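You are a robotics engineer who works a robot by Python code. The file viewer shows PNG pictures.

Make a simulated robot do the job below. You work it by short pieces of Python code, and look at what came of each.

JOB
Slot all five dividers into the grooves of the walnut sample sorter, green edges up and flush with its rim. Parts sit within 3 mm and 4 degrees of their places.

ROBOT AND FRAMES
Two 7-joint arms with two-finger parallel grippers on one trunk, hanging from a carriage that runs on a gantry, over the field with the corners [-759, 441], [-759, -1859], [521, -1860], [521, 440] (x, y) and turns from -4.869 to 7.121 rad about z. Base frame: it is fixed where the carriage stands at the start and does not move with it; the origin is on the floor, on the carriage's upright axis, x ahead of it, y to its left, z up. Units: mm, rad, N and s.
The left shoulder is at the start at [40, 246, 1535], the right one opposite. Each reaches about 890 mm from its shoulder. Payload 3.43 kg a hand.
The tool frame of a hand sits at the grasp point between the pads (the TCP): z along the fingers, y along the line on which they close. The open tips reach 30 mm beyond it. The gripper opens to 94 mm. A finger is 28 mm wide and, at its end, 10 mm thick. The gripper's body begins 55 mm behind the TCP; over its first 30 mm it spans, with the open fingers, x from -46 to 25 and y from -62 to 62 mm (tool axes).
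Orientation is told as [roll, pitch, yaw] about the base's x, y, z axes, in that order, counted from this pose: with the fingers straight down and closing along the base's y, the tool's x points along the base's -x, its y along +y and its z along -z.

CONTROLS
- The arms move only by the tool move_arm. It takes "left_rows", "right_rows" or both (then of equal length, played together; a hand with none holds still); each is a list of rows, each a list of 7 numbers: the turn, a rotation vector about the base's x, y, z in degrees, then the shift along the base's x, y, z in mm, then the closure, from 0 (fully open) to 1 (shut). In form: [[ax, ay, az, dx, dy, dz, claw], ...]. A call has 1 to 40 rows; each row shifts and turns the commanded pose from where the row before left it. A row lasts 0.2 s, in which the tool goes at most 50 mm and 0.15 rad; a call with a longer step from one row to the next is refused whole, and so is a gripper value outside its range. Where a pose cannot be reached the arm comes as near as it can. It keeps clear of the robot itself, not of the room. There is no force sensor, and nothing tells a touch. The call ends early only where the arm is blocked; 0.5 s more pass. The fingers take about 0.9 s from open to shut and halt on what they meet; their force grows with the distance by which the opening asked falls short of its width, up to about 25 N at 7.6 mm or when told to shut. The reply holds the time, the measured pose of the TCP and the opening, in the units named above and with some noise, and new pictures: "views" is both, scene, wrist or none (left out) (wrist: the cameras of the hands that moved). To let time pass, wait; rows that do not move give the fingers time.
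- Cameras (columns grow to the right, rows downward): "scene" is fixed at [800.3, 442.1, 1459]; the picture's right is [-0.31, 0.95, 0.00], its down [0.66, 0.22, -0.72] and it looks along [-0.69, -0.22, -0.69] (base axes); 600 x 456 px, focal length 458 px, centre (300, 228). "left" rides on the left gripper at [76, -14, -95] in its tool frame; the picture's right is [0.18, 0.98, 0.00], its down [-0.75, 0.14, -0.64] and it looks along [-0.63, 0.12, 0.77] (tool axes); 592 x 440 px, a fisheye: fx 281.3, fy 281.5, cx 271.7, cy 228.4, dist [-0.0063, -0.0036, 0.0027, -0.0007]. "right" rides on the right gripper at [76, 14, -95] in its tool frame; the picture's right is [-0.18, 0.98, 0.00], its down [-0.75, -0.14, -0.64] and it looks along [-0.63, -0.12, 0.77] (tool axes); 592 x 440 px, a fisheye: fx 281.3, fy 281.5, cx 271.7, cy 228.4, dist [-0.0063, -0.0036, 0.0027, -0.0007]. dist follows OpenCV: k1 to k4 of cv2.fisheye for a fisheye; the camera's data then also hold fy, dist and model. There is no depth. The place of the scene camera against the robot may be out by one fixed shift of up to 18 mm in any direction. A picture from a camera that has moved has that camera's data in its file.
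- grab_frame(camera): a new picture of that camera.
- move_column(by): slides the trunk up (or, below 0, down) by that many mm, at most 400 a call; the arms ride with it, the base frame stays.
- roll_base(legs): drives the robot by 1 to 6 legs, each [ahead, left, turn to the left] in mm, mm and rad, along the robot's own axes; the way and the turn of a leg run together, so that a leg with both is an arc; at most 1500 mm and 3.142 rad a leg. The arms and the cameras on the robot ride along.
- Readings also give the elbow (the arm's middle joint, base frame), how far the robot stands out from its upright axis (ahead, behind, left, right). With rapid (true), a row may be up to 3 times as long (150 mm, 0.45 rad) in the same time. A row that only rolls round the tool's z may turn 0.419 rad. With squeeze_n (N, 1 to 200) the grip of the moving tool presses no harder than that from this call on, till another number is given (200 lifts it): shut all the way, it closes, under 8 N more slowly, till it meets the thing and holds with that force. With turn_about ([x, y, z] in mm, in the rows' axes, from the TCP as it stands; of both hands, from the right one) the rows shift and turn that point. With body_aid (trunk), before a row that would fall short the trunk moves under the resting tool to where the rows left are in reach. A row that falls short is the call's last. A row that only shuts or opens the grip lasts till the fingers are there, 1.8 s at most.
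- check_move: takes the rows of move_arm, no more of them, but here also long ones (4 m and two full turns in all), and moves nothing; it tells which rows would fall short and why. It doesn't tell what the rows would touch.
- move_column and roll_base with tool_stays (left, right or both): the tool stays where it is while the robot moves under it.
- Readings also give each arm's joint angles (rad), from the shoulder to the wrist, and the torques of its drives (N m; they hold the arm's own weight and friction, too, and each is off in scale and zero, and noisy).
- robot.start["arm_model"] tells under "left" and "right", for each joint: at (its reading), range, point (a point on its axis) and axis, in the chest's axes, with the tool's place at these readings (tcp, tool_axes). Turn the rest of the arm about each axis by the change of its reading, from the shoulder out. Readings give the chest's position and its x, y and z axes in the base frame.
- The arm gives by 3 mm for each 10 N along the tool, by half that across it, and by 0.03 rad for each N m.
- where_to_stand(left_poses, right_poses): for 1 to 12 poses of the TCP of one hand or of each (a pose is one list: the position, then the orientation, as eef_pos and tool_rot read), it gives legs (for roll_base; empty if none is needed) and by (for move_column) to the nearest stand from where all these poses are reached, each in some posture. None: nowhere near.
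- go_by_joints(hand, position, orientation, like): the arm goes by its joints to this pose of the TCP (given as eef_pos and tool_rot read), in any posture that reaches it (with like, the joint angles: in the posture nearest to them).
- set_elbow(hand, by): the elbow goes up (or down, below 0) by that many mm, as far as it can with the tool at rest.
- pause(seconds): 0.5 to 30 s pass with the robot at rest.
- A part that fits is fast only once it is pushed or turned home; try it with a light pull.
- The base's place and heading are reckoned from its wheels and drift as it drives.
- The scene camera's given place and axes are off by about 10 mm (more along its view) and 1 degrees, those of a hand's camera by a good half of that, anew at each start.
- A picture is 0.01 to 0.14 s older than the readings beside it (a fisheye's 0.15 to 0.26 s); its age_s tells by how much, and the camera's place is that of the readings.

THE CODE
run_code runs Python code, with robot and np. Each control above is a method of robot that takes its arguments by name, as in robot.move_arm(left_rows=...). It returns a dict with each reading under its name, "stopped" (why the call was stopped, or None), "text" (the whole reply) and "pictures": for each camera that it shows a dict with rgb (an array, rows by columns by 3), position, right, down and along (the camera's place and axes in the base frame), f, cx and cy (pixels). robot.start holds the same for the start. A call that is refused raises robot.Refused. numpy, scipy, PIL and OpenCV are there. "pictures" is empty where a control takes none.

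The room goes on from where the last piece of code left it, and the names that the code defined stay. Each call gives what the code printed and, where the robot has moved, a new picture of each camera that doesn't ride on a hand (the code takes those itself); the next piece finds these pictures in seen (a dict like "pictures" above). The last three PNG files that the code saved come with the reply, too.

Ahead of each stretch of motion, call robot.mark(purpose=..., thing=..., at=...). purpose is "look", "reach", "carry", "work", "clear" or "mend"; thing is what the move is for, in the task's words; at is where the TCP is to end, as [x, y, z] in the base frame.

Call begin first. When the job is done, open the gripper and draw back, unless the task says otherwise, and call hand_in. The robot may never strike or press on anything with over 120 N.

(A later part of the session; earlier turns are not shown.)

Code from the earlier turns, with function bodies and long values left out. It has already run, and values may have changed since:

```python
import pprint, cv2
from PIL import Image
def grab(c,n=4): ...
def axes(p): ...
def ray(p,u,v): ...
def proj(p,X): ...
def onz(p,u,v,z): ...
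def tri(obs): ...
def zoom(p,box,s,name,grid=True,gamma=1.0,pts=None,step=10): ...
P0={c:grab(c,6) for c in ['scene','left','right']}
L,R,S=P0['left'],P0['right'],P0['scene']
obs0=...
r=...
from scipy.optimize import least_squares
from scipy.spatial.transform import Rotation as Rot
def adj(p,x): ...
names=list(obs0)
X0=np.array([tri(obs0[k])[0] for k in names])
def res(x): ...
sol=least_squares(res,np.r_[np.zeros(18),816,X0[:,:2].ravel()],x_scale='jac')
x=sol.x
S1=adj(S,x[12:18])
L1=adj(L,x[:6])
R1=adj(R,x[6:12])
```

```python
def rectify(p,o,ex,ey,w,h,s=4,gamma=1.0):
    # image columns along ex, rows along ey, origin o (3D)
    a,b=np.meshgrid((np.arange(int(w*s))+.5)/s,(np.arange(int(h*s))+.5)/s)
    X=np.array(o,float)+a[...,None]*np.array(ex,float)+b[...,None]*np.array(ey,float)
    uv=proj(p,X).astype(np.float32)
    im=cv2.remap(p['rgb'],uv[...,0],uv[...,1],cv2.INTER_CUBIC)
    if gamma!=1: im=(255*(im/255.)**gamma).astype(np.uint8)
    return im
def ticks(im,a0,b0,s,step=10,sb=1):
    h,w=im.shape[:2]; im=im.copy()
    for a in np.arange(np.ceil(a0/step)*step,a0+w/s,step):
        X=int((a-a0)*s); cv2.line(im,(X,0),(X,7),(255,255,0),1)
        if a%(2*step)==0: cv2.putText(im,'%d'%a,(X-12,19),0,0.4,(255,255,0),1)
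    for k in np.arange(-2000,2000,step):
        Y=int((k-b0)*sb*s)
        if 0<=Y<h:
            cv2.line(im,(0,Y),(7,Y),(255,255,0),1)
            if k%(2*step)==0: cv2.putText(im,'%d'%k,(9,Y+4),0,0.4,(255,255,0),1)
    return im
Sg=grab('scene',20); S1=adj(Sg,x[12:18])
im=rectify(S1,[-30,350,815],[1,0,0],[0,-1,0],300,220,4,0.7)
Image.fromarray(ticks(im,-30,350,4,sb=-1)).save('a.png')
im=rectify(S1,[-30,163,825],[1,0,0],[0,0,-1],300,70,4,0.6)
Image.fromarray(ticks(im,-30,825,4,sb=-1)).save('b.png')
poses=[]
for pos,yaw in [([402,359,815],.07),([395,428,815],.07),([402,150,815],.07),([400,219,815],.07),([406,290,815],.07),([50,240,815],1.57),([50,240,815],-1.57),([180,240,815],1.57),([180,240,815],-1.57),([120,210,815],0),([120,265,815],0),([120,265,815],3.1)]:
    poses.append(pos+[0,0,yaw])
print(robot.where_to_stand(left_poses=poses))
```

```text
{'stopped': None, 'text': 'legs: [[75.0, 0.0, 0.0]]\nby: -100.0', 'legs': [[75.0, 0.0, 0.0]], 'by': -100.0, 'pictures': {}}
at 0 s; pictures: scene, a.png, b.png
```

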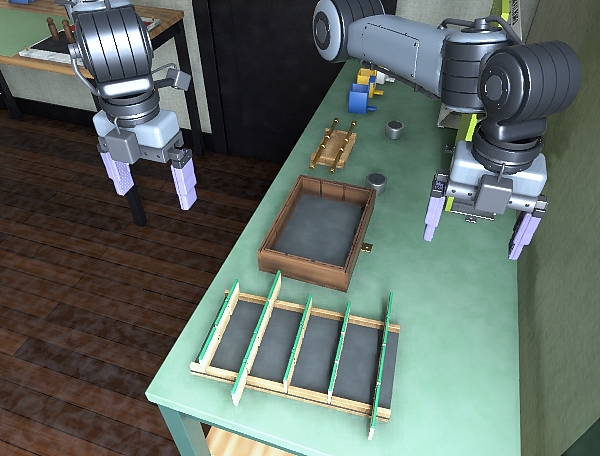

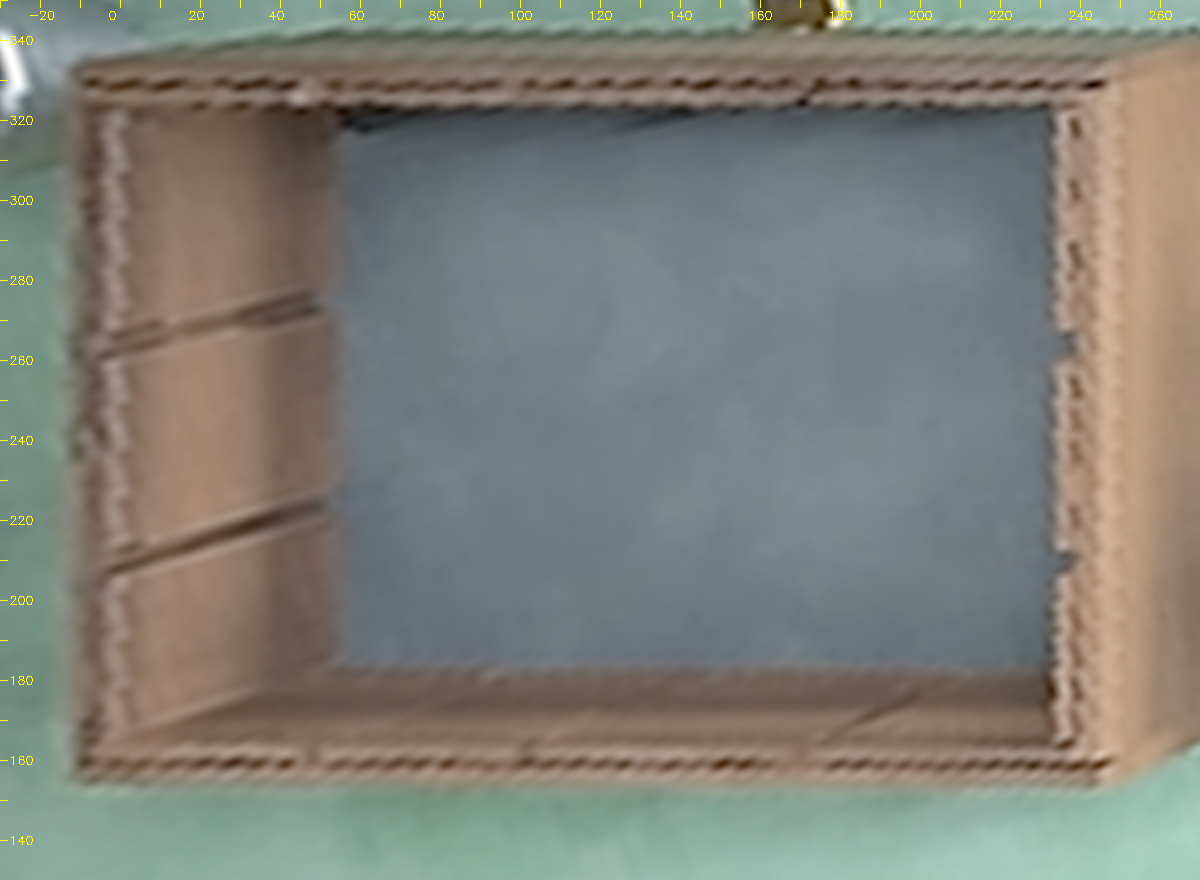

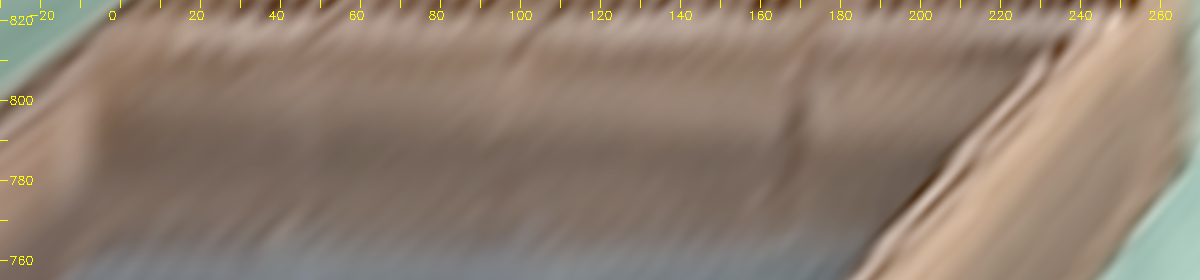

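```python
cur=np.array([343.3,504.4,1074.2])
def chk(seq,cur=cur,yaw=0):
    rows=[];c=np.array(cur,float)
    for *p,y in seq:
        p=np.array(p,float); rows.append([0,0,y-yaw,*(p-c),0]); c=p; yaw=y
    r=robot.check_move(left_rows=rows); print(r['text'])
chk([(402,359,900,4),(402,359,815,4),(402,359,900,4),(48,237,900,-90),(48,237,815,-90),(48,237,900,-90),(395,428,900,4),(395,428,815,4),(395,428,900,4),(125,210,900,0),(125,210,815,0)])
chk([(402,150,900,4),(402,150,815,4),(402,150,900,4),(102,237,900,90),(102,237,815,90)])
AM=robot.start['arm_model']
def fk(q,side='left'):
    m=AM[side]; T=np.eye(4); pts=[]
    for i in range(7):
        a=np.array(m['axis'][i]); a=a/np.linalg.norm(a); p=np.array(m['point'][i])
        pts.append(T[:3,:3]@p+T[:3,3])
        Rr=Rot.from_rotvec(a*(q[i]-m['at'][i])).as_matrix()
        M=np.eye(4); M[:3,:3]=Rr; M[:3,3]=p-Rr@p; T=T@M
    return T[:3,:3]@np.array(m['tcp'])+T[:3,3], T[:3,:3]@np.array(m['tool_axes']).T, np.array(pts)
R0=np.diag([-1.,1,-1])
def Rz(a): return Rot.from_rotvec([0,0,a]).as_matrix()
def ik(pos,Rt,q0,side='left'):
    rg=np.array(AM[side]['range'])
    def f(q):
        p,Rr,_=fk(q,side)
        return np.r_[p-pos,300*Rot.from_matrix(Rr@Rt.T).as_rotvec(),0.3*(q-q0)]
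    s=least_squares(f,np.clip(q0,rg[:,0]+1e-3,rg[:,1]-1e-3),bounds=(rg[:,0],rg[:,1]))
    return s.x,np.linalg.norm(s.fun[:6])
seq=[(402,359,815,4),(48,237,900,-90),(48,237,815,-90),(395,428,815,4),(125,210,900,0),(125,210,815,0),(402,150,815,4),(102,237,815,90),(400,219,815,4),(125,264,815,180),(406,290,815,4),(171,237,815,-90)]
for ch in [(0,0,1535),(0,0,1435),(75,0,1435),(-80,0,1400)]:
    print(ch); q=np.array(AM['left']['at'])
    for *p,yw in seq:
        qq=q.copy()
        q,e=ik(np.array(p)-ch,Rz(np.radians(yw))@R0,qq)
        print('  ',p,yw,q.round(2),round(e,1),(fk(q)[2][3]+ch).round())
```

```text
every row is in reach
left hand would fall short: row 1, 2, 3, 4 (row 1: the arm would meet the other arm; short by 27.0 mm and 0.0 rad; another posture of the arm reaches the last pose; with body_aid the robot looks for a place from which the rows are in reach)
(0, 0, 1535)
   [402, 359, 815] 4 [ 0.15 -0.02  0.38  0.94  0.15 -1.07 -0.44] 0.0 [ 120.  251. 1204.]
   [48, 237, 900] -90 [-0.9   0.49 -0.37  1.95  0.02 -0.96 -0.97] 0.0 [-179.  397. 1323.]
   [48, 237, 815] -90 [-0.73  0.4  -0.42  1.61  0.01 -0.8  -1.  ] 0.0 [-150.  367. 1280.]
   [395, 428, 815] 4 [ 0.19  0.09  0.47  0.85  0.02 -1.06 -0.43] 0.0 [ 130.  290. 1210.]
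   [125, 210, 900] 0 [-0.8  -0.18 -0.05  1.91  0.34 -1.08 -0.39] 0.0 [-178.  185. 1281.]
   [125, 210, 815] 0 [-0.65 -0.2   0.06  1.57  0.2  -0.89 -0.32] 0.0 [-137.  181. 1252.]
   [402, 150, 815] 4 [ 0.11 -0.19 -0.05  0.94  0.36 -1.03 -0.17] 0.0 [ 108.  181. 1208.]
   [102, 237, 815] 90 [-0.64 -0.4   0.35  1.59  0.14 -0.86  0.95] 0.0 [-124.  124. 1264.]
   [400, 219, 815] 4 [ 0.08  0.06 -0.15  1.02 -0.14 -1.08  0.34] 0.0 [  98.  260. 1200.]
   [125, 264, 815] 180 [-0.55 -0.4   0.44  1.58  0.13 -0.91  2.46] 0.0 [-103.  126. 1250.]
   [406, 290, 815] 4 [ 0.21  0.32 -0.37  0.9  -0.62 -0.89  0.9 ] 0.0 [ 136.  342. 1223.]
   [171, 237, 815] -90 [-0.    0.74 -1.14  1.52 -0.41 -0.79 -0.03] 0.0 [  52.  452. 1265.]
(0, 0, 1435)
   [402, 359, 815] 4 [-0.   -0.02  0.3   1.41  0.12 -1.4  -0.35] 0.0 [  69.  248. 1096.]
   [48, 237, 900] -90 [-1.05  0.67 -0.35  2.3   0.02 -1.12 -0.85] 0.0 [-182.  448. 1275.]
   [48, 237, 815] -90 [-0.89  0.57 -0.42  2.    0.01 -0.99 -0.88] 0.0 [-169.  420. 1230.]
   [395, 428, 815] 4 [ 0.06  0.    0.47  1.34  0.14 -1.39 -0.54] 0.0 [  88.  261. 1099.]
   [125, 210, 900] 0 [-0.88  0.19 -0.33  2.24  0.59 -1.32 -0.22] 0.0 [-198.  300. 1198.]
   [125, 210, 815] 0 [-0.82 -0.02 -0.14  1.96  0.28 -1.13 -0.17] 0.0 [-188.  236. 1182.]
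   [402, 150, 815] 4 [-0.02 -0.06 -0.26  1.41  0.36 -1.39 -0.02] 0.0 [  62.  218. 1097.]
   [102, 237, 815] 90 [-0.85 -0.4   0.18  1.98  0.26 -1.06  0.93] 0.0 [-175.  119. 1204.]
   [400, 219, 815] 4 [-0.06  0.04 -0.07  1.47 -0.2  -1.4   0.33] 0.0 [  52.  256. 1095.]
   [125, 264, 815] 180 [-0.75 -0.4   0.27  1.97  0.22 -1.13  2.47] 0.0 [-154.  122. 1185.]
   [406, 290, 815] 4 [ 0.07  0.29 -0.06  1.32 -1.   -1.23  1.08] 0.0 [  95.  340. 1113.]
   [171, 237, 815] -90 [-0.23  0.82 -0.77  1.9  -0.71 -1.    0.08] 0.0 [   6.  480. 1190.]
(75, 0, 1435)
   [402, 359, 815] 4 [-0.2  -0.09  0.36  1.62  0.08 -1.4  -0.39] 0.0 [  78.  226. 1097.]
   [48, 237, 900] -90 [-1.15  0.78 -0.59  2.27  0.47 -0.95 -1.06] 0.0 [-105.  472. 1308.]
   [48, 237, 815] -90 [-1.    0.65 -0.57  1.98  0.27 -0.85 -0.95] 0.0 [-106.  438. 1261.]
   [395, 428, 815] 4 [-0.09 -0.11  0.56  1.54  0.26 -1.4  -0.75] 0.0 [ 110.  226. 1095.]
   [125, 210, 900] 0 [-1.15 -0.4  -0.05  2.28  0.45 -1.06 -0.75] 3.0 [-157.  112. 1280.]
   [125, 210, 815] 0 [-1.   -0.4   0.1   2.    0.21 -0.94 -0.57] 0.0 [-132.  117. 1241.]
   [402, 150, 815] 4 [-0.22 -0.07 -0.32  1.59  0.66 -1.36 -0.28] 0.0 [  71.  214. 1099.]
   [102, 237, 815] 90 [-1.04 -0.4   0.22  2.    0.01 -0.92  1.11] 0.0 [-140.  120. 1248.]
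   [400, 219, 815] 4 [-0.26  0.09 -0.08  1.66 -0.39 -1.38  0.55] 0.0 [  60.  276. 1101.]
   [125, 264, 815] 180 [-0.95 -0.4   0.32  2.   -0.07 -1.    2.69] 0.0 [-124.  123. 1227.]
   [406, 290, 815] 4 [-0.1   0.42 -0.16  1.54 -1.1  -1.12  1.34] 0.0 [ 114.  381. 1123.]
   [171, 237, 815] -90 [-0.25  0.96 -1.06  1.99 -0.32 -0.99 -0.02] 0.0 [  76.  508. 1221.]
(-80, 0, 1400)
   [402, 359, 815] 4 [ 0.21  0.04  0.24  1.25  0.12 -1.46 -0.29] 0.0 [  59.  266. 1075.]
   [48, 237, 900] -90 [-0.93  0.    0.12  2.36 -0.62 -1.4  -1.03] 0.0 [-293.  251. 1173.]
   [48, 237, 815] -90 [-0.84  0.28 -0.12  2.09 -0.27 -1.21 -1.03] 0.0 [-262.  337. 1159.]
   [395, 428, 815] 4 [ 0.25  0.08  0.38  1.19  0.14 -1.45 -0.45] 0.0 [  71.  286. 1081.]
   [125, 210, 900] 0 [-0.66  0.21 -0.26  2.27  0.25 -1.58  0.08] 0.0 [-220.  310. 1119.]
   [125, 210, 815] 0 [-0.63  0.1  -0.19  2.    0.18 -1.36  0.03] 0.0 [-215.  273. 1110.]
   [402, 150, 815] 4 [ 0.19 -0.06 -0.22  1.27  0.19 -1.46  0.11] 0.0 [  54.  218. 1074.]
   [102, 237, 815] 90 [-0.62 -0.34  0.03  2.    0.85 -1.23  0.52] 0.0 [-202.  135. 1122.]
   [400, 219, 815] 4 [ 0.16 -0.04 -0.08  1.31  0.25 -1.47 -0.09] 0.0 [  46.  231. 1071.]
   [125, 264, 815] 180 [-0.48 -0.4   0.17  1.96  1.   -1.25  1.82] 0.0 [-157.  119. 1107.]
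   [406, 290, 815] 4 [ 0.19  0.06  0.11  1.27 -0.31 -1.46  0.26] 0.0 [  54.  269. 1074.]
   [171, 237, 815] -90 [-0.35  0.3  -0.07  1.85 -1.19 -1.3  -0.22] 0.0 [-122.  343. 1085.]
at 0 s; pictures: scene
```

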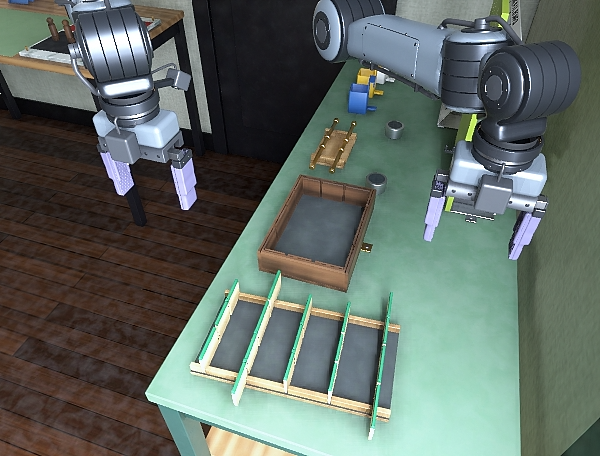

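```python
from scipy.interpolate import PchipInterpolator
CMD={'left':dict(p=np.array([343.3,504.4,1074.0]),R=np.eye(3),c=0.0),'right':dict(p=np.array([385.7,69.2,1070.]),R=np.eye(3),c=0.0)}
LOG=[]
def claw(w): return float(np.clip(1-w/94.,0,1))
def plan(side,wps,v=42.,w=0.135,nmin=2,n=None,blend=0):
    """wps: list of (pos, rotation matrix or yaw deg, claw). Smooth eased rows through them."""
    c=CMD[side]; Ps=[c['p']];Rs=[c['R']];Cs=[c['c']]
    for p,r,k in wps:
        Ps.append(np.array(p,float)); Rs.append(Rz(np.radians(r)) if np.isscalar(r) else r); Cs.append(k)
    dP=[];dR=[];dC=[]
    for i in range(len(Ps)-1):
        rv=Rot.from_matrix(Rs[i+1]@Rs[i].T).as_rotvec()
        cost=max(np.linalg.norm(Ps[i+1]-Ps[i])/v,np.linalg.norm(rv)/w,0.05)
        m=max(2,int(cost*20))
        for t in np.arange(m)/m:
            dP.append(Ps[i]+(Ps[i+1]-Ps[i])*t); dR.append(Rot.from_rotvec(rv*t).as_matrix()@Rs[i]); dC.append(Cs[i]+(Cs[i+1]-Cs[i])*t)
    dP.append(Ps[-1]);dR.append(Rs[-1]);dC.append(Cs[-1])
    dP=np.array(dP); N=len(dP)-1
    if blend:
        out=dP.copy()
        for i in range(N+1):
            h=min(blend,i,N-i); out[i]=dP[i-h:i+h+1].mean(0)
        dP=out
    tot=N/20.
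    if n is None: n=max(nmin,int(np.ceil(tot+1.3)))
    sp=np.ones(n)
    if n>=5: sp[0]=.5;sp[-1]=.35;sp[-2]=.8
    elif n>=2: sp[0]=.8;sp[-1]=.6
    s=np.cumsum(sp)/sp.sum()*N
    rows=[];pp=dP[0];rr=dR[0]
    for t in s:
        i=min(int(t),N-1);f=t-i
        p=dP[i]*(1-f)+dP[i+1]*f
        r=Rot.from_rotvec(Rot.from_matrix(dR[i+1]@dR[i].T).as_rotvec()*f).as_matrix()@dR[i]
        k=dC[i]*(1-f)+dC[i+1]*f
        rows.append([*np.degrees(Rot.from_matrix(r@rr.T).as_rotvec()),*(p-pp),float(np.clip(k,0,1))]); pp=p;rr=r
    return [[float(a) for a in r] for r in rows]
def commit(side,rows):
    c=CMD[side]
    for r in rows:
        c['R']=Rot.from_rotvec(np.radians(r[:3])).as_matrix()@c['R']; c['p']=c['p']+r[3:6]; c['c']=r[6]
def show(r,side='left'):
    c=CMD[side]
    print('t',r['clock'],'stopped',r['stopped'],'| cmd',c['p'].round(1),Rot.from_matrix(c['R']).as_euler('xyz').round(4),'| meas',r[side+'_eef_pos'],r[side+'_tool_rot'],'w',r[side+'_width'])
    print('   q',r[side+'_joint angles'],'tau',r[side+'_joint torques'],'elbow',r[side+'_elbow'],'chest',r['chest position'])
def run(left=None,right=None,**kw):
    a={}
    if left: a['left_rows']=left
    if right: a['right_rows']=right
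    r=robot.move_arm(views='none',**a,**kw)
    if left: commit('left',left); show(r,'left')
    if right: commit('right',right); show(r,'right')
    LOG.append(r); return r
V={'L0':P0['left'],'R0':P0['right'],'S0':Sg}
u=np.array([np.cos(np.radians(4.05)),np.sin(np.radians(4.05))])
robot.mark(purpose='reach',thing='short divider with both notches up',at=[402,359,817])
rows=plan('left',[([402,359,895],4.05,claw(36))])
print(np.round(rows,1))
r=run(rows); print(r['text'])
V['L1']=grab('left',6); V['R1']=grab('right',6); V['S1']=grab('scene',6)
print({k:v for k,v in V['L1'].items() if k!='rgb'})
zoom(V['L1'],(0,0,592,440),2,'a.png',step=20)
zoom(V['R1'],(290,0,592,220),4,'b.png',gamma=.7)
```

```text
[[  0.    0.    0.4   5.2 -12.9 -15.8   0.1]
 [  0.    0.    0.7  10.4 -25.7 -31.7   0.2]
 [  0.    0.    0.7  10.4 -25.7 -31.7   0.3]
 [  0.    0.    0.7  10.4 -25.7 -31.7   0.4]
 [  0.    0.    0.7  10.4 -25.7 -31.7   0.5]
 [  0.    0.    0.6   8.3 -20.6 -25.3   0.6]
 [  0.    0.    0.3   3.6  -9.  -11.1   0.6]]
t 1.9 stopped None | cmd [402. 359. 895.] [0.     0.     0.0707] | meas [403.0, 359.7, 894.5] [0.004, 0.003, 0.069] w 35.8
   q [0.014, 0.002, 0.3, 1.328, 0.028, -1.344, -0.258] tau [13.76, 2.83, -0.47, 11.67, -0.1, -0.13, 0.06] elbow [73.3, 256.3, 1201.1] chest [-1.0, 0.0, 1535.3]
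clock: 1.9
left_eef_pos: [403.0, 359.7, 894.5]
left_tool_rot: [0.004, 0.003, 0.069]
left_width: 35.8
left_joint angles: [0.014, 0.002, 0.3, 1.328, 0.028, -1.344, -0.258]
left_joint torques: [13.76, 2.83, -0.47, 11.67, -0.1, -0.13, 0.06]
left_elbow: [73.3, 256.3, 1201.1]
right_eef_pos: [385.8, 69.4, 1069.2]
right_tool_rot: [-0.001, -0.001, -0.001]
right_width: 93.8
right_joint angles: [0.175, -0.154, -0.73, 1.557, 0.016, -1.791, 0.73]
right_joint torques: [9.96, -10.29, 0.04, 8.92, -0.06, 0.07, 0.01]
right_elbow: [121.9, -171.6, 1212.7]
left joints allow a turn about the tool's z of: [5.411, -1.92]
trunk travel left (down, up): [-688.0, 93.0]
robot x, y, heading: [-1.3, -1.1, 0.003]
stands out: [452.0, 94.0, 409.0, 312.0]
chest position: [-1.0, 0.0, 1535.3]
chest axes: [[1.0, 0.0, -0.0001], [0.0, 1.0, 0.0], [0.0001, 0.0, 1.0]]
{'position': array([328.6, 340.5, 989.4]), 'right': array([-0.2497,  0.9683,  0.002 ]), 'down': array([0.7442, 0.1906, 0.6402]), 'along': array([ 0.6196,  0.1613, -0.7682]), 'f': 281.3, 'cx': 271.7, 'cy': 228.4, 'fy': 281.5, 'dist': array([-0.0063, -0.0036,  0.0027, -0.0007]), 'model': 'fisheye', 'age_s': 0.22, 'r': {'stopped': None, 'taken': ''}}
at 2 s; pictures: scene, a.png, b.png
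```

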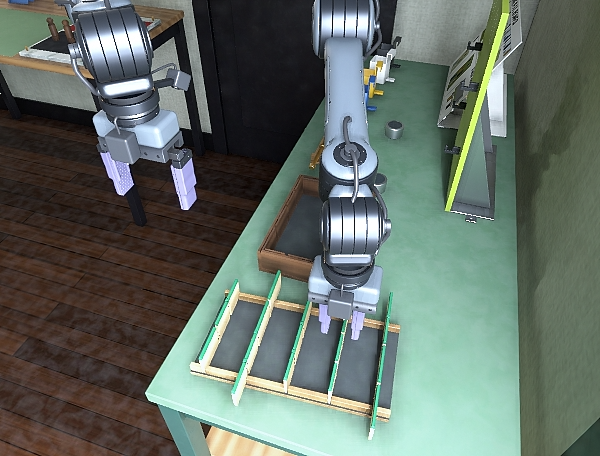

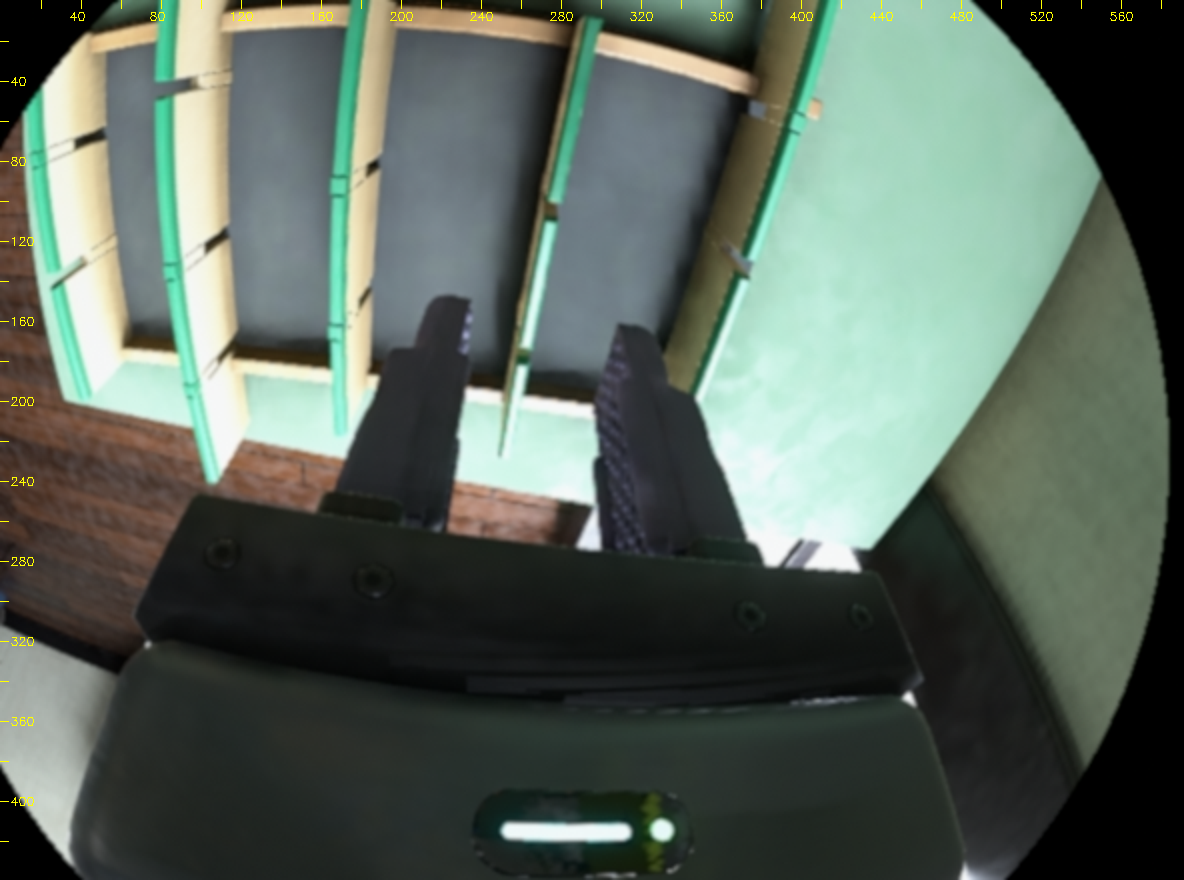

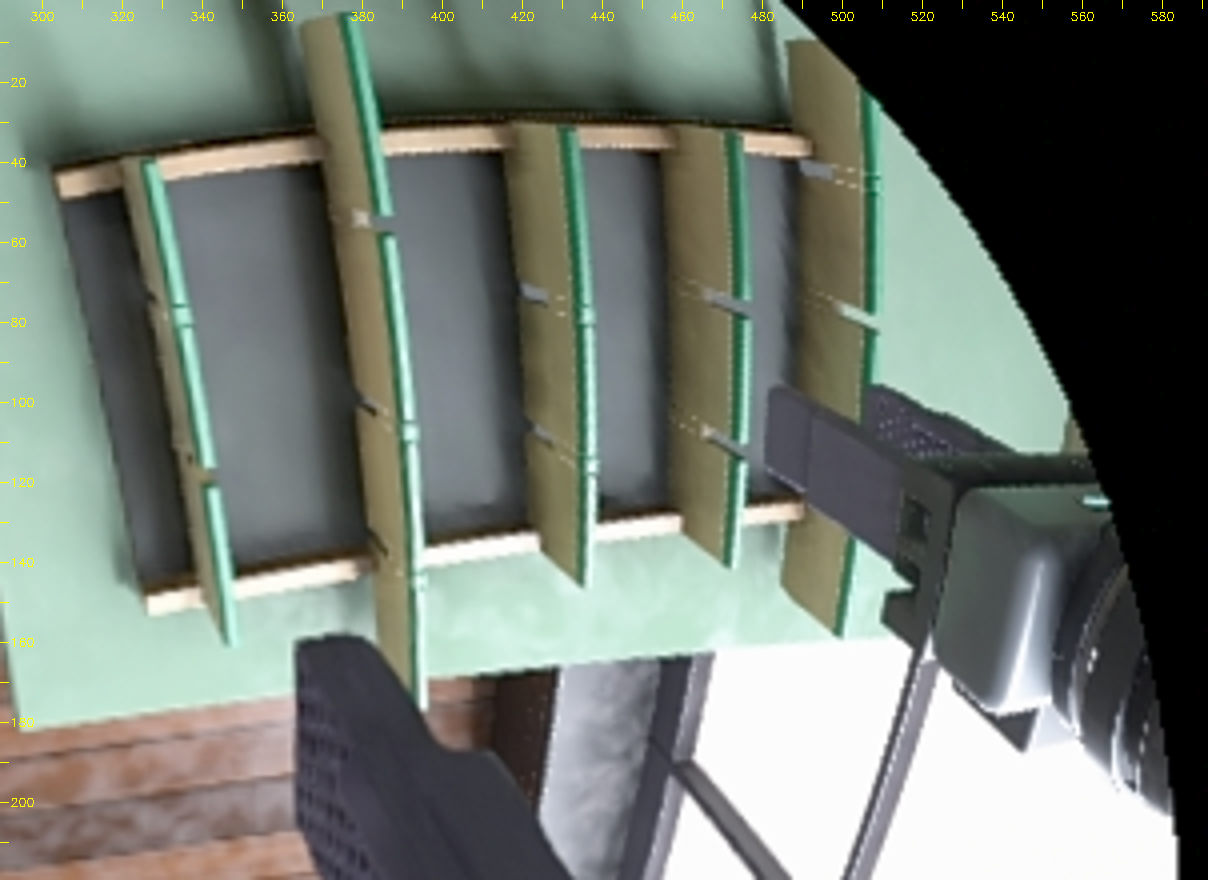

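```python
for k in ['R0','R1']: print({a:V[k][a] for a in ['position','right','along']})
def toolpose(r,side='left'):
    return np.array(r[side+'_eef_pos']),Rot.from_euler('xyz',r[side+'_tool_rot']).as_matrix()@R0
def camintool(p,r,side='left'):
    t,Rt=toolpose(r,side); return (Rt.T@(p['position']-t)).round(2),(axes(p)@Rt).round(4)
print(camintool(V['L0'],robot.start)); print(camintool(V['L1'],LOG[0])); print(camintool(V['R0'],robot.start,'right')); print(camintool(V['R1'],LOG[0],'right'))
print(fk(np.array(LOG[0]['left_joint angles']))[0]+LOG[0]['chest position'])
zoom(V['L1'],(0,0,220,260),5,'a.png'); zoom(V['L1'],(200,0,440,260),5,'b.png')
```

```text
{'position': array([ 309.8,   82.5, 1165.4]), 'right': array([ 0.1867,  0.9824, -0.0006]), 'along': array([ 0.6288, -0.1199, -0.7682])}
{'position': array([ 309.7,   82.5, 1165.3]), 'right': array([ 0.1867,  0.9824, -0.0007]), 'along': array([ 0.6289, -0.1201, -0.7681])}
(array([ 74.1, -14.2, -94.2]), array([[ 0.1841,  0.9829, -0.    ],
       [-0.7535,  0.1411, -0.6421],
       [-0.6311,  0.1182,  0.7666]]))
(array([ 75.83, -13.65, -94.73]), array([[ 0.1823,  0.9832,  0.0025],
       [-0.7536,  0.1414, -0.6419],
       [-0.6315,  0.1152,  0.7668]]))
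(array([ 76.02,  12.93, -96.29]), array([[-0.1857,  0.9826, -0.0002],
       [-0.7556, -0.143 , -0.6393],
       [-0.6282, -0.1185,  0.769 ]]))
(array([ 76.02,  12.93, -96.19]), array([[-0.1857,  0.9826, -0.0001],
       [-0.7555, -0.1428, -0.6394],
       [-0.6283, -0.1187,  0.7689]]))
[401.66350876 360.40961568 894.55450884]
at 2 s; pictures: a.png, b.png
```

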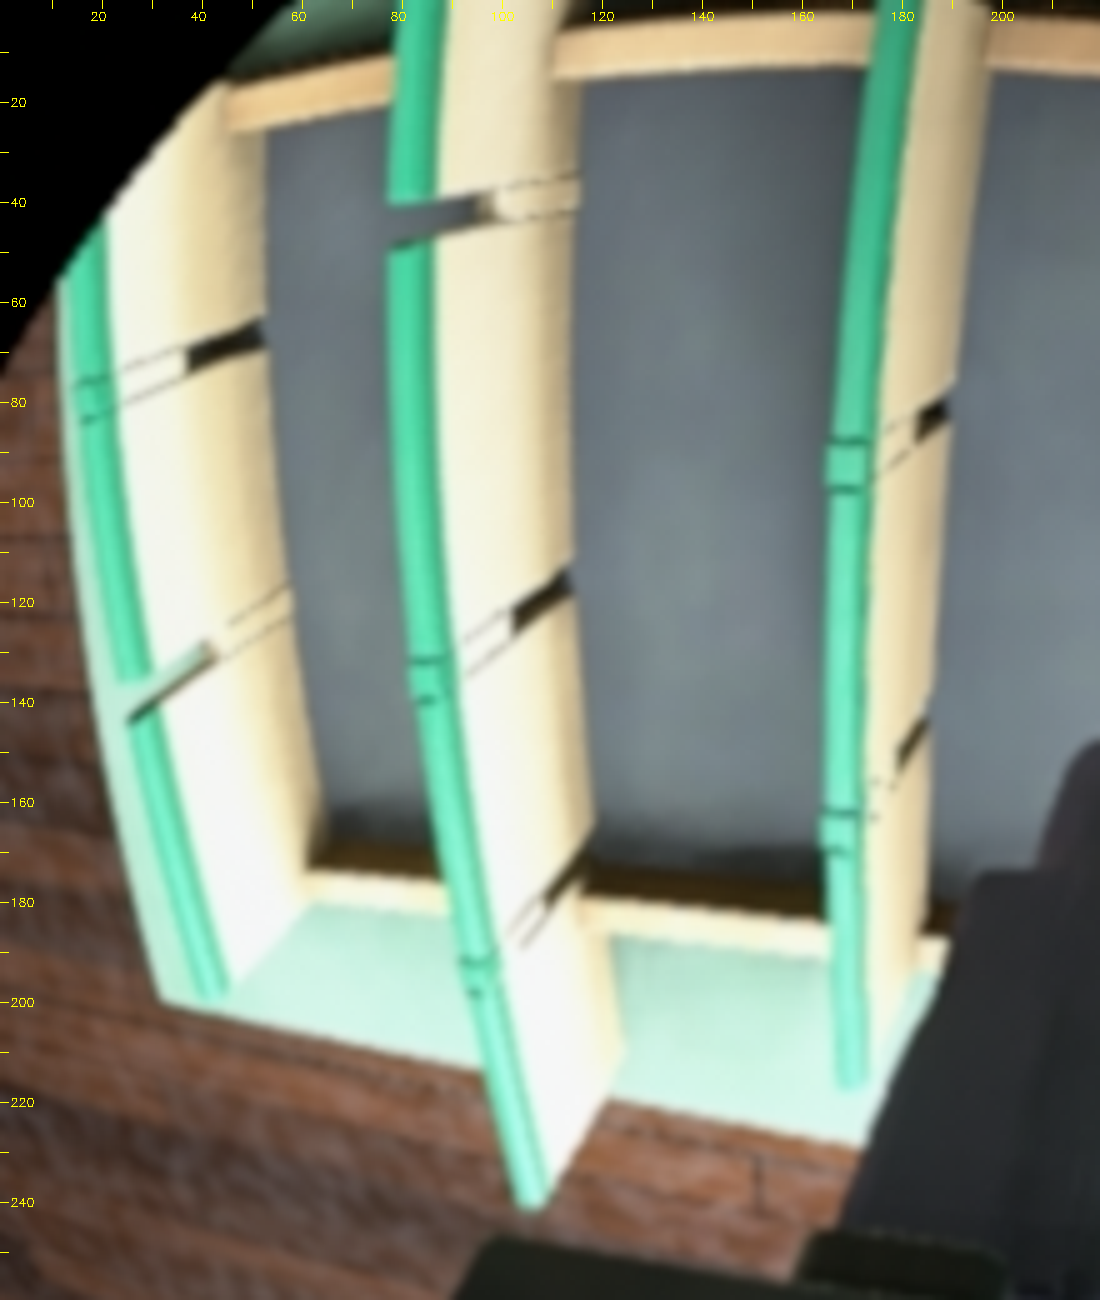

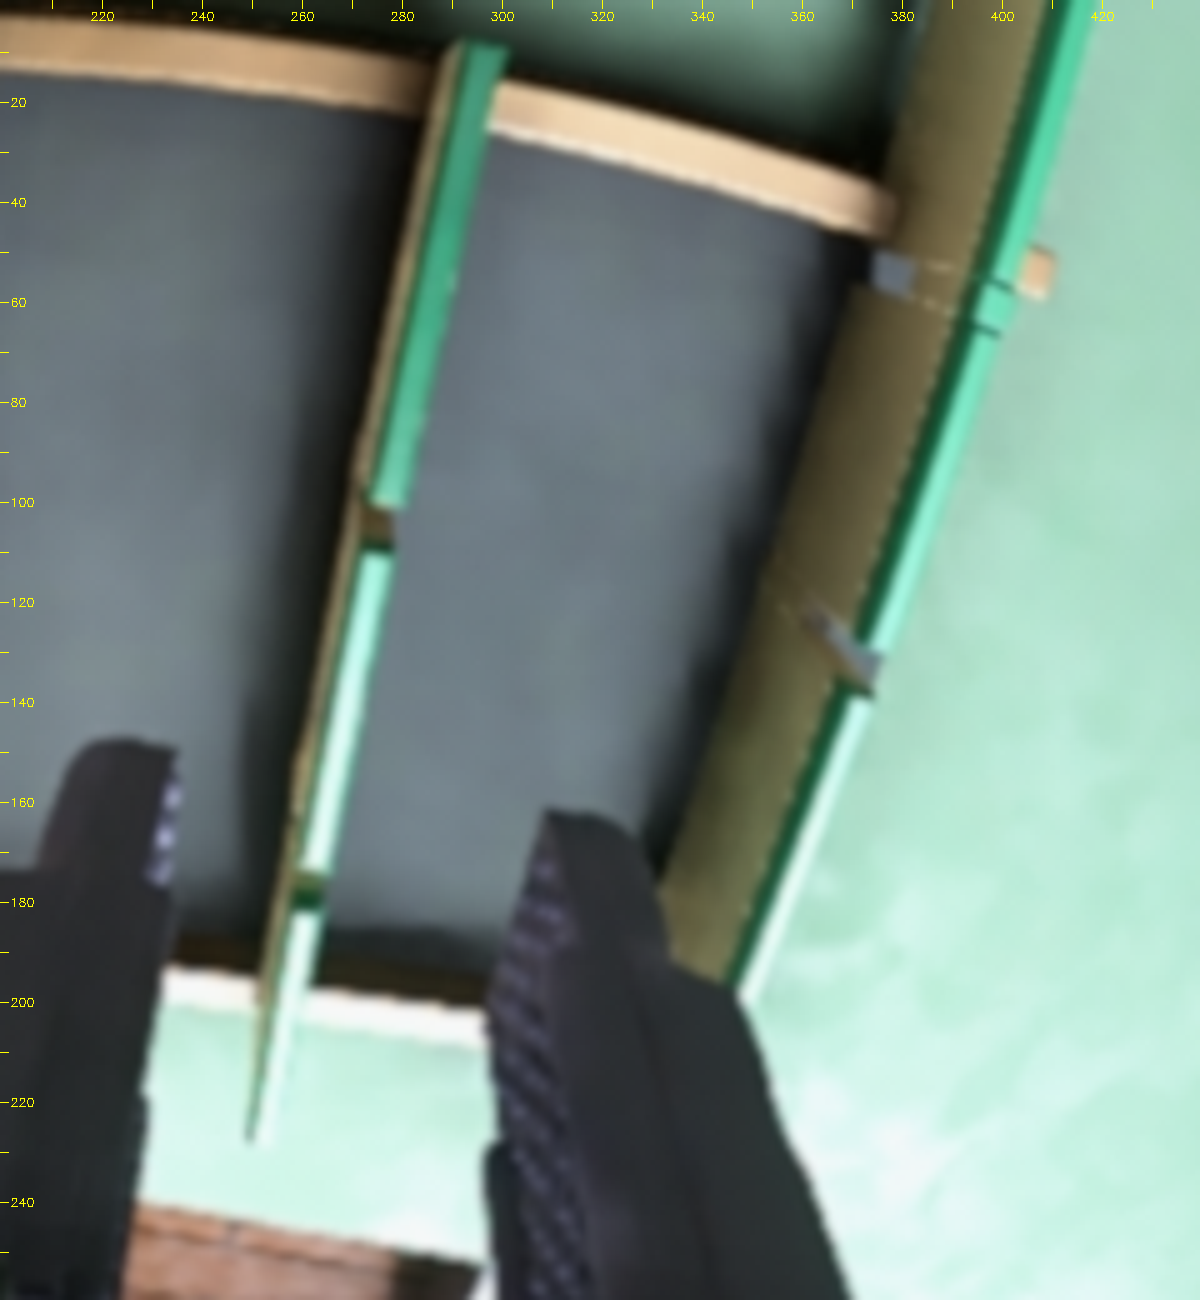

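```python
OBS=[]
vn={id(L):'L0',id(R):'R0',id(S):'S0'}
for k,o in obs0.items():
    for p,a,b in o: OBS.append((vn[id(p)],k,a,b))
for k,a,b in [('D1n1',16.9,79.7),('D1n2',25.9,139.7),('D1b',42.1,199),('D2n1',80.5,44.9),('D2n2',84.5,135.5),('D2n3',94.3,194.9),('D2b',105.5,241),('D3n1',168.5,92.5),('D3n2',167.1,165.9),('D3b',169.5,217.5),('D4a',296.9,8.3),('D4n1',275.9,105.3),('D4n2',261.5,177.9),('D4b',252.1,228.5),('D5n1',398.3,61.3),('D5n2',373.5,134.5)]:
    OBS.append(('L1',k,a,b))
RD={'L0':robot.start,'L1':LOG[0],'R0':robot.start}
# nominal mount (camera axes in tool frame, rows) 
CM={'left':(np.array([75.6,-13.8,-95.]),None),'right':(np.array([75.6,13.8,-95.]),None)}
Rl=(camintool(V['L0'],robot.start)[1]+camintool(V['L1'],LOG[0])[1])/2; U_,_,Vt=np.linalg.svd(Rl); Rl=U_@Vt
Rr_=camintool(V['R0'],robot.start,'right')[1]; U_,_,Vt=np.linalg.svd(Rr_); Rr_=U_@Vt
CM={'left':(np.array([75.6,-13.8,-95.]),Rl),'right':(np.array([75.6,13.8,-95.]),Rr_)}
def tool_from_cam(p,side='left'):
    c,Rc=CM[side]; Rt=axes(p).T@Rc; return p['position']-Rt@c,Rt
def cam_from_tool(p,t,Rt,he,side='left'):
    c,Rc=CM[side]; q=dict(p); Rc2=Rc@Rot.from_rotvec(he[3:6]).as_matrix().T
    q['position']=t+Rt@(c+he[:3]); q['right'],q['down'],q['along']=Rc2@Rt.T; return q
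FING=[(94.,-1,178.7,142.5),(94.,1,360.5,172.5),(35.8,-1,234.9,149.1),(35.8,1,308.5,161.1)]
def ba(src,sp=0.5,sr=0.002):
    lv=['L0','L1']
    def unpack(x):
        cams={'R0':adj(V['R0'],x[6:12]),'S0':adj(V['S0'],x[12:18])}
        for i,k in enumerate(lv):
            t,Rt=tool_from_cam(V[k]) if src=='cam' else toolpose(RD[k])
            d=x[21+6*i:27+6*i]
            cams[k]=cam_from_tool(V[k],t+d[:3],Rot.from_rotvec(d[3:]).as_matrix()@Rt,x[:6])
        return cams
    n0=21+6*len(lv)
    def res(x):
        cams=unpack(x); XY=dict(zip(names,x[n0:].reshape(-1,2))); o=[]
        for v,k,a,b in OBS: o+=list((proj(cams[v],[*XY[k],x[18]])-[a,b])/0.5)
        ct=cam_from_tool(V['L0'],np.zeros(3),np.eye(3),x[:6])
        for w,sg,a,b in FING: o+=list((proj(ct,[x[19],sg*(w/2+x[20]),30])-[a,b])/0.7)
        o+=[(x[19]-12)/2,x[20]/0.5]
        o+=list(x[0:3]/3)+list(x[3:6]/0.006)+list(x[6:9]/3)+list(x[9:12]/0.006)+list(x[12:15]/9)+list(x[15:18]/0.011)
        for i in range(len(lv)): o+=list(x[21+6*i:24+6*i]/sp)+list(x[24+6*i:27+6*i]/sr)
        return np.array(o)
    x0=np.r_[np.zeros(18),817,12,0,np.zeros(6*len(lv)),X0[:,:2].ravel()]
    s=least_squares(res,x0,x_scale='jac'); x=s.x
    print(src,'cost',s.cost); print(x[:18].reshape(3,6).round(4),x[18:21].round(2)); print(x[21:n0].reshape(-1,6).round(4))
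    print('fing',s.fun[2*len(OBS):2*len(OBS)+8].round(1))
    XY=dict(zip(names,x[n0:].reshape(-1,2)))
    for d in '12345':
        ks=[k for k in names if k[1]==d]; a=XY['D'+d+'a']; b=XY['D'+d+'b']
        print(d,a.round(1),b.round(1),'yaw %.2f'%np.degrees(np.arctan2(*(b-a)[::-1])),[(k[2:],round(float(np.linalg.norm(XY[k]-a)),1)) for k in ks[1:]])
    return x,unpack(x),XY
xa,camsA,XYa=ba('cam'); xb,camsB,XYb=ba('eef')
```

```text
cam cost 50.39697228037736
[[ -3.1742   1.8917  -2.701   -0.0064  -0.002   -0.0005]
 [  0.192    1.0316  -4.4756   0.0011   0.0002   0.0018]
 [ -1.1635 -15.5356   7.8558  -0.0004  -0.0071   0.0033]] [815.36  13.57   0.61]
[[-0.0643  0.1337 -0.0062  0.0006  0.0002  0.0002]
 [ 0.0626 -0.1144  0.1063  0.0001 -0.0002 -0.0002]]
fing [-0.3 -0.2 -0.1 -0.5  0.7  0.4 -0.3  0.4]
1 [326.6 145.2] [493.7 156.6] yaw 3.91 [('b', 167.5), ('n1', 49.5), ('n2', 104.0)]
2 [282.5 211.6] [529.8 228.9] yaw 4.01 [('b', 247.8), ('n1', 69.2), ('n2', 138.7), ('n3', 192.6)]
3 [316.9 284.3] [484.4 295.9] yaw 3.98 [('b', 167.9), ('n1', 64.3), ('n2', 119.1)]
4 [312.2 353.9] [479.5 365.5] yaw 3.99 [('b', 167.7), ('n1', 64.4), ('n2', 119.0)]
5 [267.8 420.4] [514.7 437.7] yaw 4.01 [('b', 247.5), ('n1', 54.1), ('n2', 108.9), ('n3', 178.4)]
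eef cost 51.28587116841884
[[ -2.9032   1.613   -2.4626  -0.0076  -0.0039  -0.0026]
 [  0.3001   0.55    -3.9047   0.0005  -0.0005   0.0032]
 [  0.6846 -15.1597   8.9511   0.0004  -0.0061   0.0046]] [814.93  13.66   0.59]
[[ 0.1873  0.2225 -0.0542  0.0013 -0.0004  0.0012]
 [-0.1978 -0.191   0.135  -0.0006  0.0002 -0.0008]]
fing [-0.3 -0.4 -0.2 -0.3  0.7  0.3 -0.3  0.5]
1 [326.9 144.7] [494.5 156.4] yaw 3.99 [('b', 168.0), ('n1', 49.7), ('n2', 104.3)]
2 [282.6 211.2] [530.6 228.9] yaw 4.08 [('b', 248.7), ('n1', 69.4), ('n2', 139.1), ('n3', 193.2)]
3 [316.9 284.2] [485.  296.1] yaw 4.05 [('b', 168.5), ('n1', 64.5), ('n2', 119.5)]
4 [312.1 353.8] [480.  365.9] yaw 4.11 [('b', 168.3), ('n1', 64.6), ('n2', 119.4)]
5 [267.4 420.5] [515.2 438.3] yaw 4.10 [('b', 248.4), ('n1', 54.3), ('n2', 109.3), ('n3', 179.0)]
at 2 s; pictures: none, as the robot has not moved
```

```python
def dframe(XY,d):
    a=XY['D%da'%d];b=XY['D%db'%d];e=(b-a)/np.linalg.norm(b-a); return np.r_[a,0],np.r_[e,0],np.array([-e[1],e[0],0])
ims=[]
for d,v,sd in [(2,'L1',1),(1,'L1',1),(5,'R0',-1),(4,'R0',-1)]:
    a,e,n=dframe(XYa,d)
    im=rectify(camsA[v],a-10*e+sd*2*n+[0,0,830],e,[0,0,-1],270,75,5,0.9)
    ims.append(ticks(im,-10,830,5,sb=-1))
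Image.fromarray(np.vstack(ims)).save('a.png')
ims=[]
for d in [2,3,4,5]:
    a,e,n=dframe(XYa,d)
    im=rectify(camsA['L1'],a-10*e+10*n+[0,0,xa[18]],e,-n,180,20,8,1)
    ims.append(ticks(im,-10,10,8,step=5,sb=-1))
Image.fromarray(np.vstack(ims)).save('b.png')
```

```text
at 2 s; pictures: a.png, b.png
```

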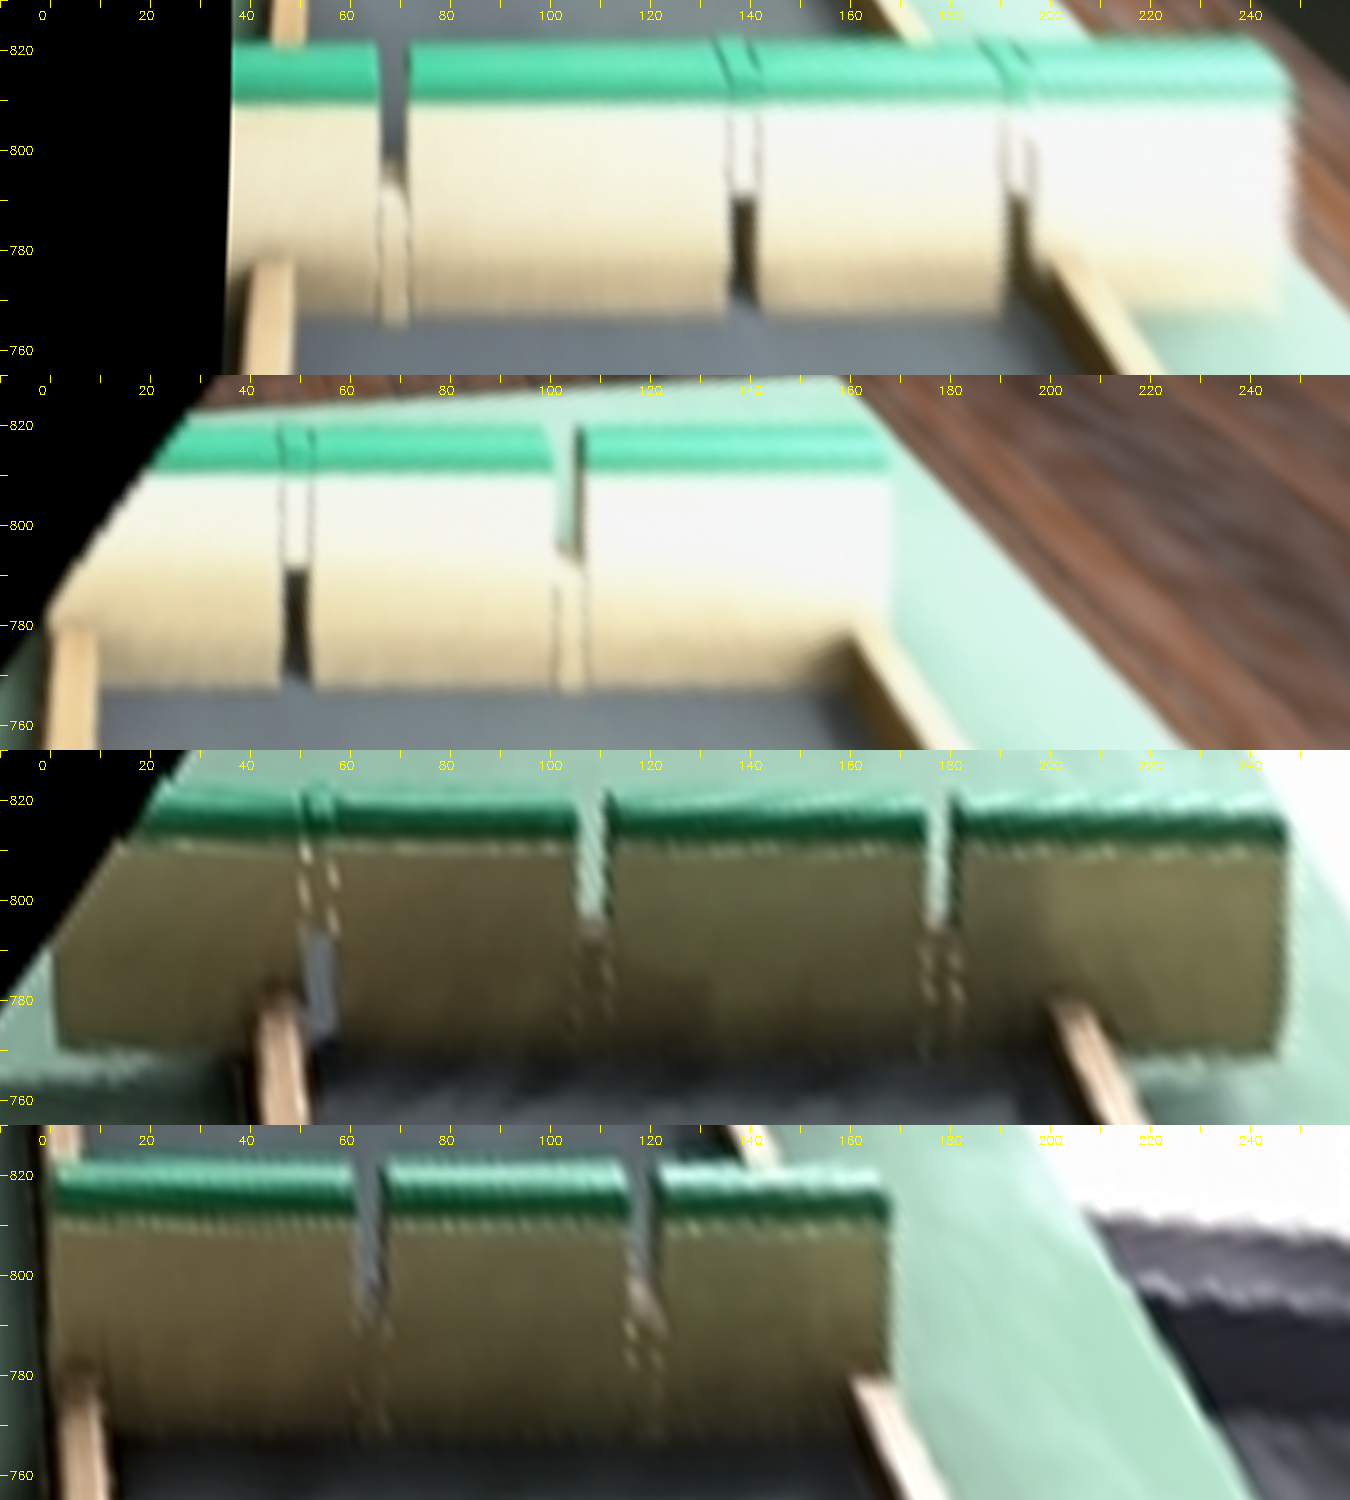

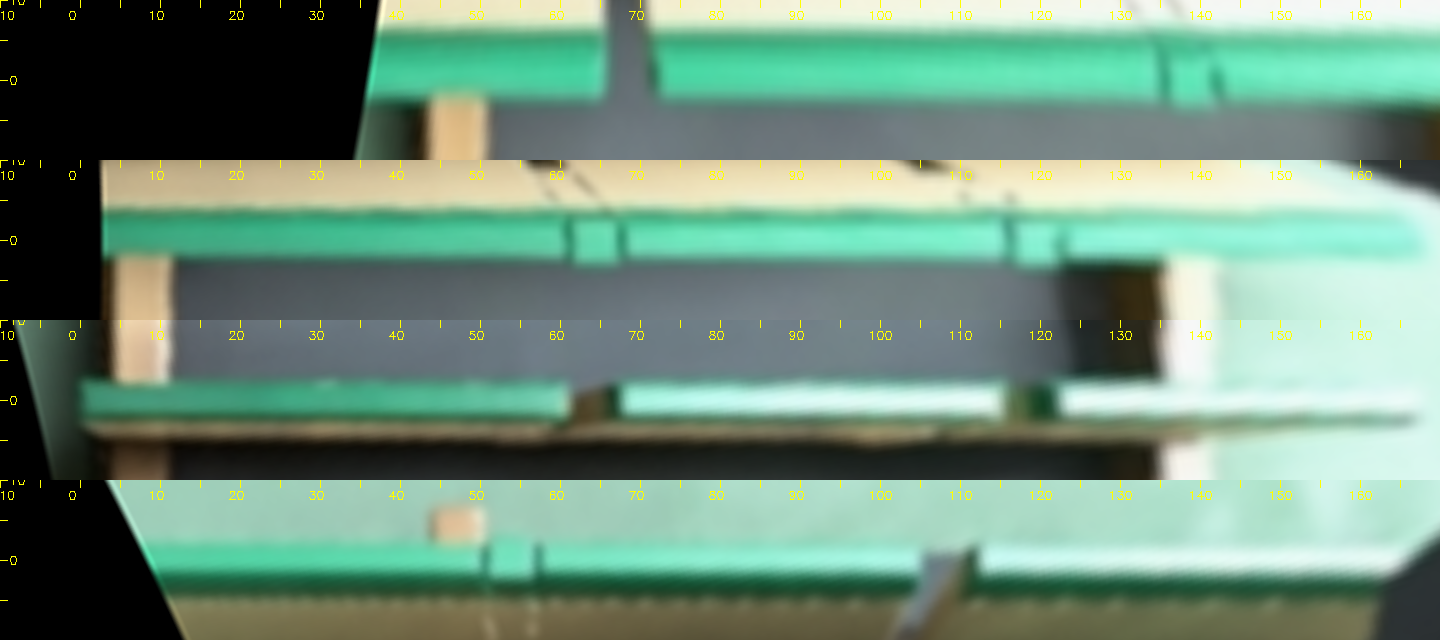

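```python
def tp(p):
    t,Rt=tool_from_cam(p); return t.round(2),Rot.from_matrix(Rt@R0.T).as_euler('xyz').round(4)
print(tp(V['L0']),tp(V['L1']))
robot.mark(purpose='reach',thing='short divider with both notches up',at=[403.5,360.2,817])
rows=plan('left',[([402.7,359.6,817.5],4.05,claw(20))],v=30)
rows+=[[0,0,0,0,0,0,1.0]]
r=run(rows)
V['L2']=grab('left',6); RD['L2']=r; V['R2']=grab('right',4)
print(tp(V['L2']),camintool(V['L2'],r))
zoom(V['L2'],(0,0,592,440),2,'a.png',step=20)
zoom(V['R2'],(380,0,592,200),5,'b.png',gamma=.7)
```

```text
(array([ 344.77,  504.19, 1073.41]), array([0.0012, 0.0001, 0.0009])) (array([402.79, 359.65, 894.22]), array([0.0027, 0.0029, 0.0681]))
t 3.8 stopped None | cmd [402.7 359.6 817.5] [0.     0.     0.0707] | meas [404.1, 360.5, 816.8] [0.003, -0.003, 0.071] w 8.7
   q [0.129, 0.035, 0.304, 0.951, 0.017, -1.082, -0.253] tau [15.66, 3.8, -0.47, 10.1, 0.0, -0.03, 0.14] elbow [115.1, 266.8, 1205.9] chest [-0.9, 0.0, 1535.3]
(array([403.37, 360.48, 817.  ]), array([ 0.0052, -0.0017,  0.0702])) (array([ 76.22, -13.92, -95.27]), array([[ 0.1824,  0.9832, -0.0012],
       [-0.7545,  0.1392, -0.6414],
       [-0.6304,  0.1179,  0.7672]]))
at 4 s; pictures: scene, a.png, b.png
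```

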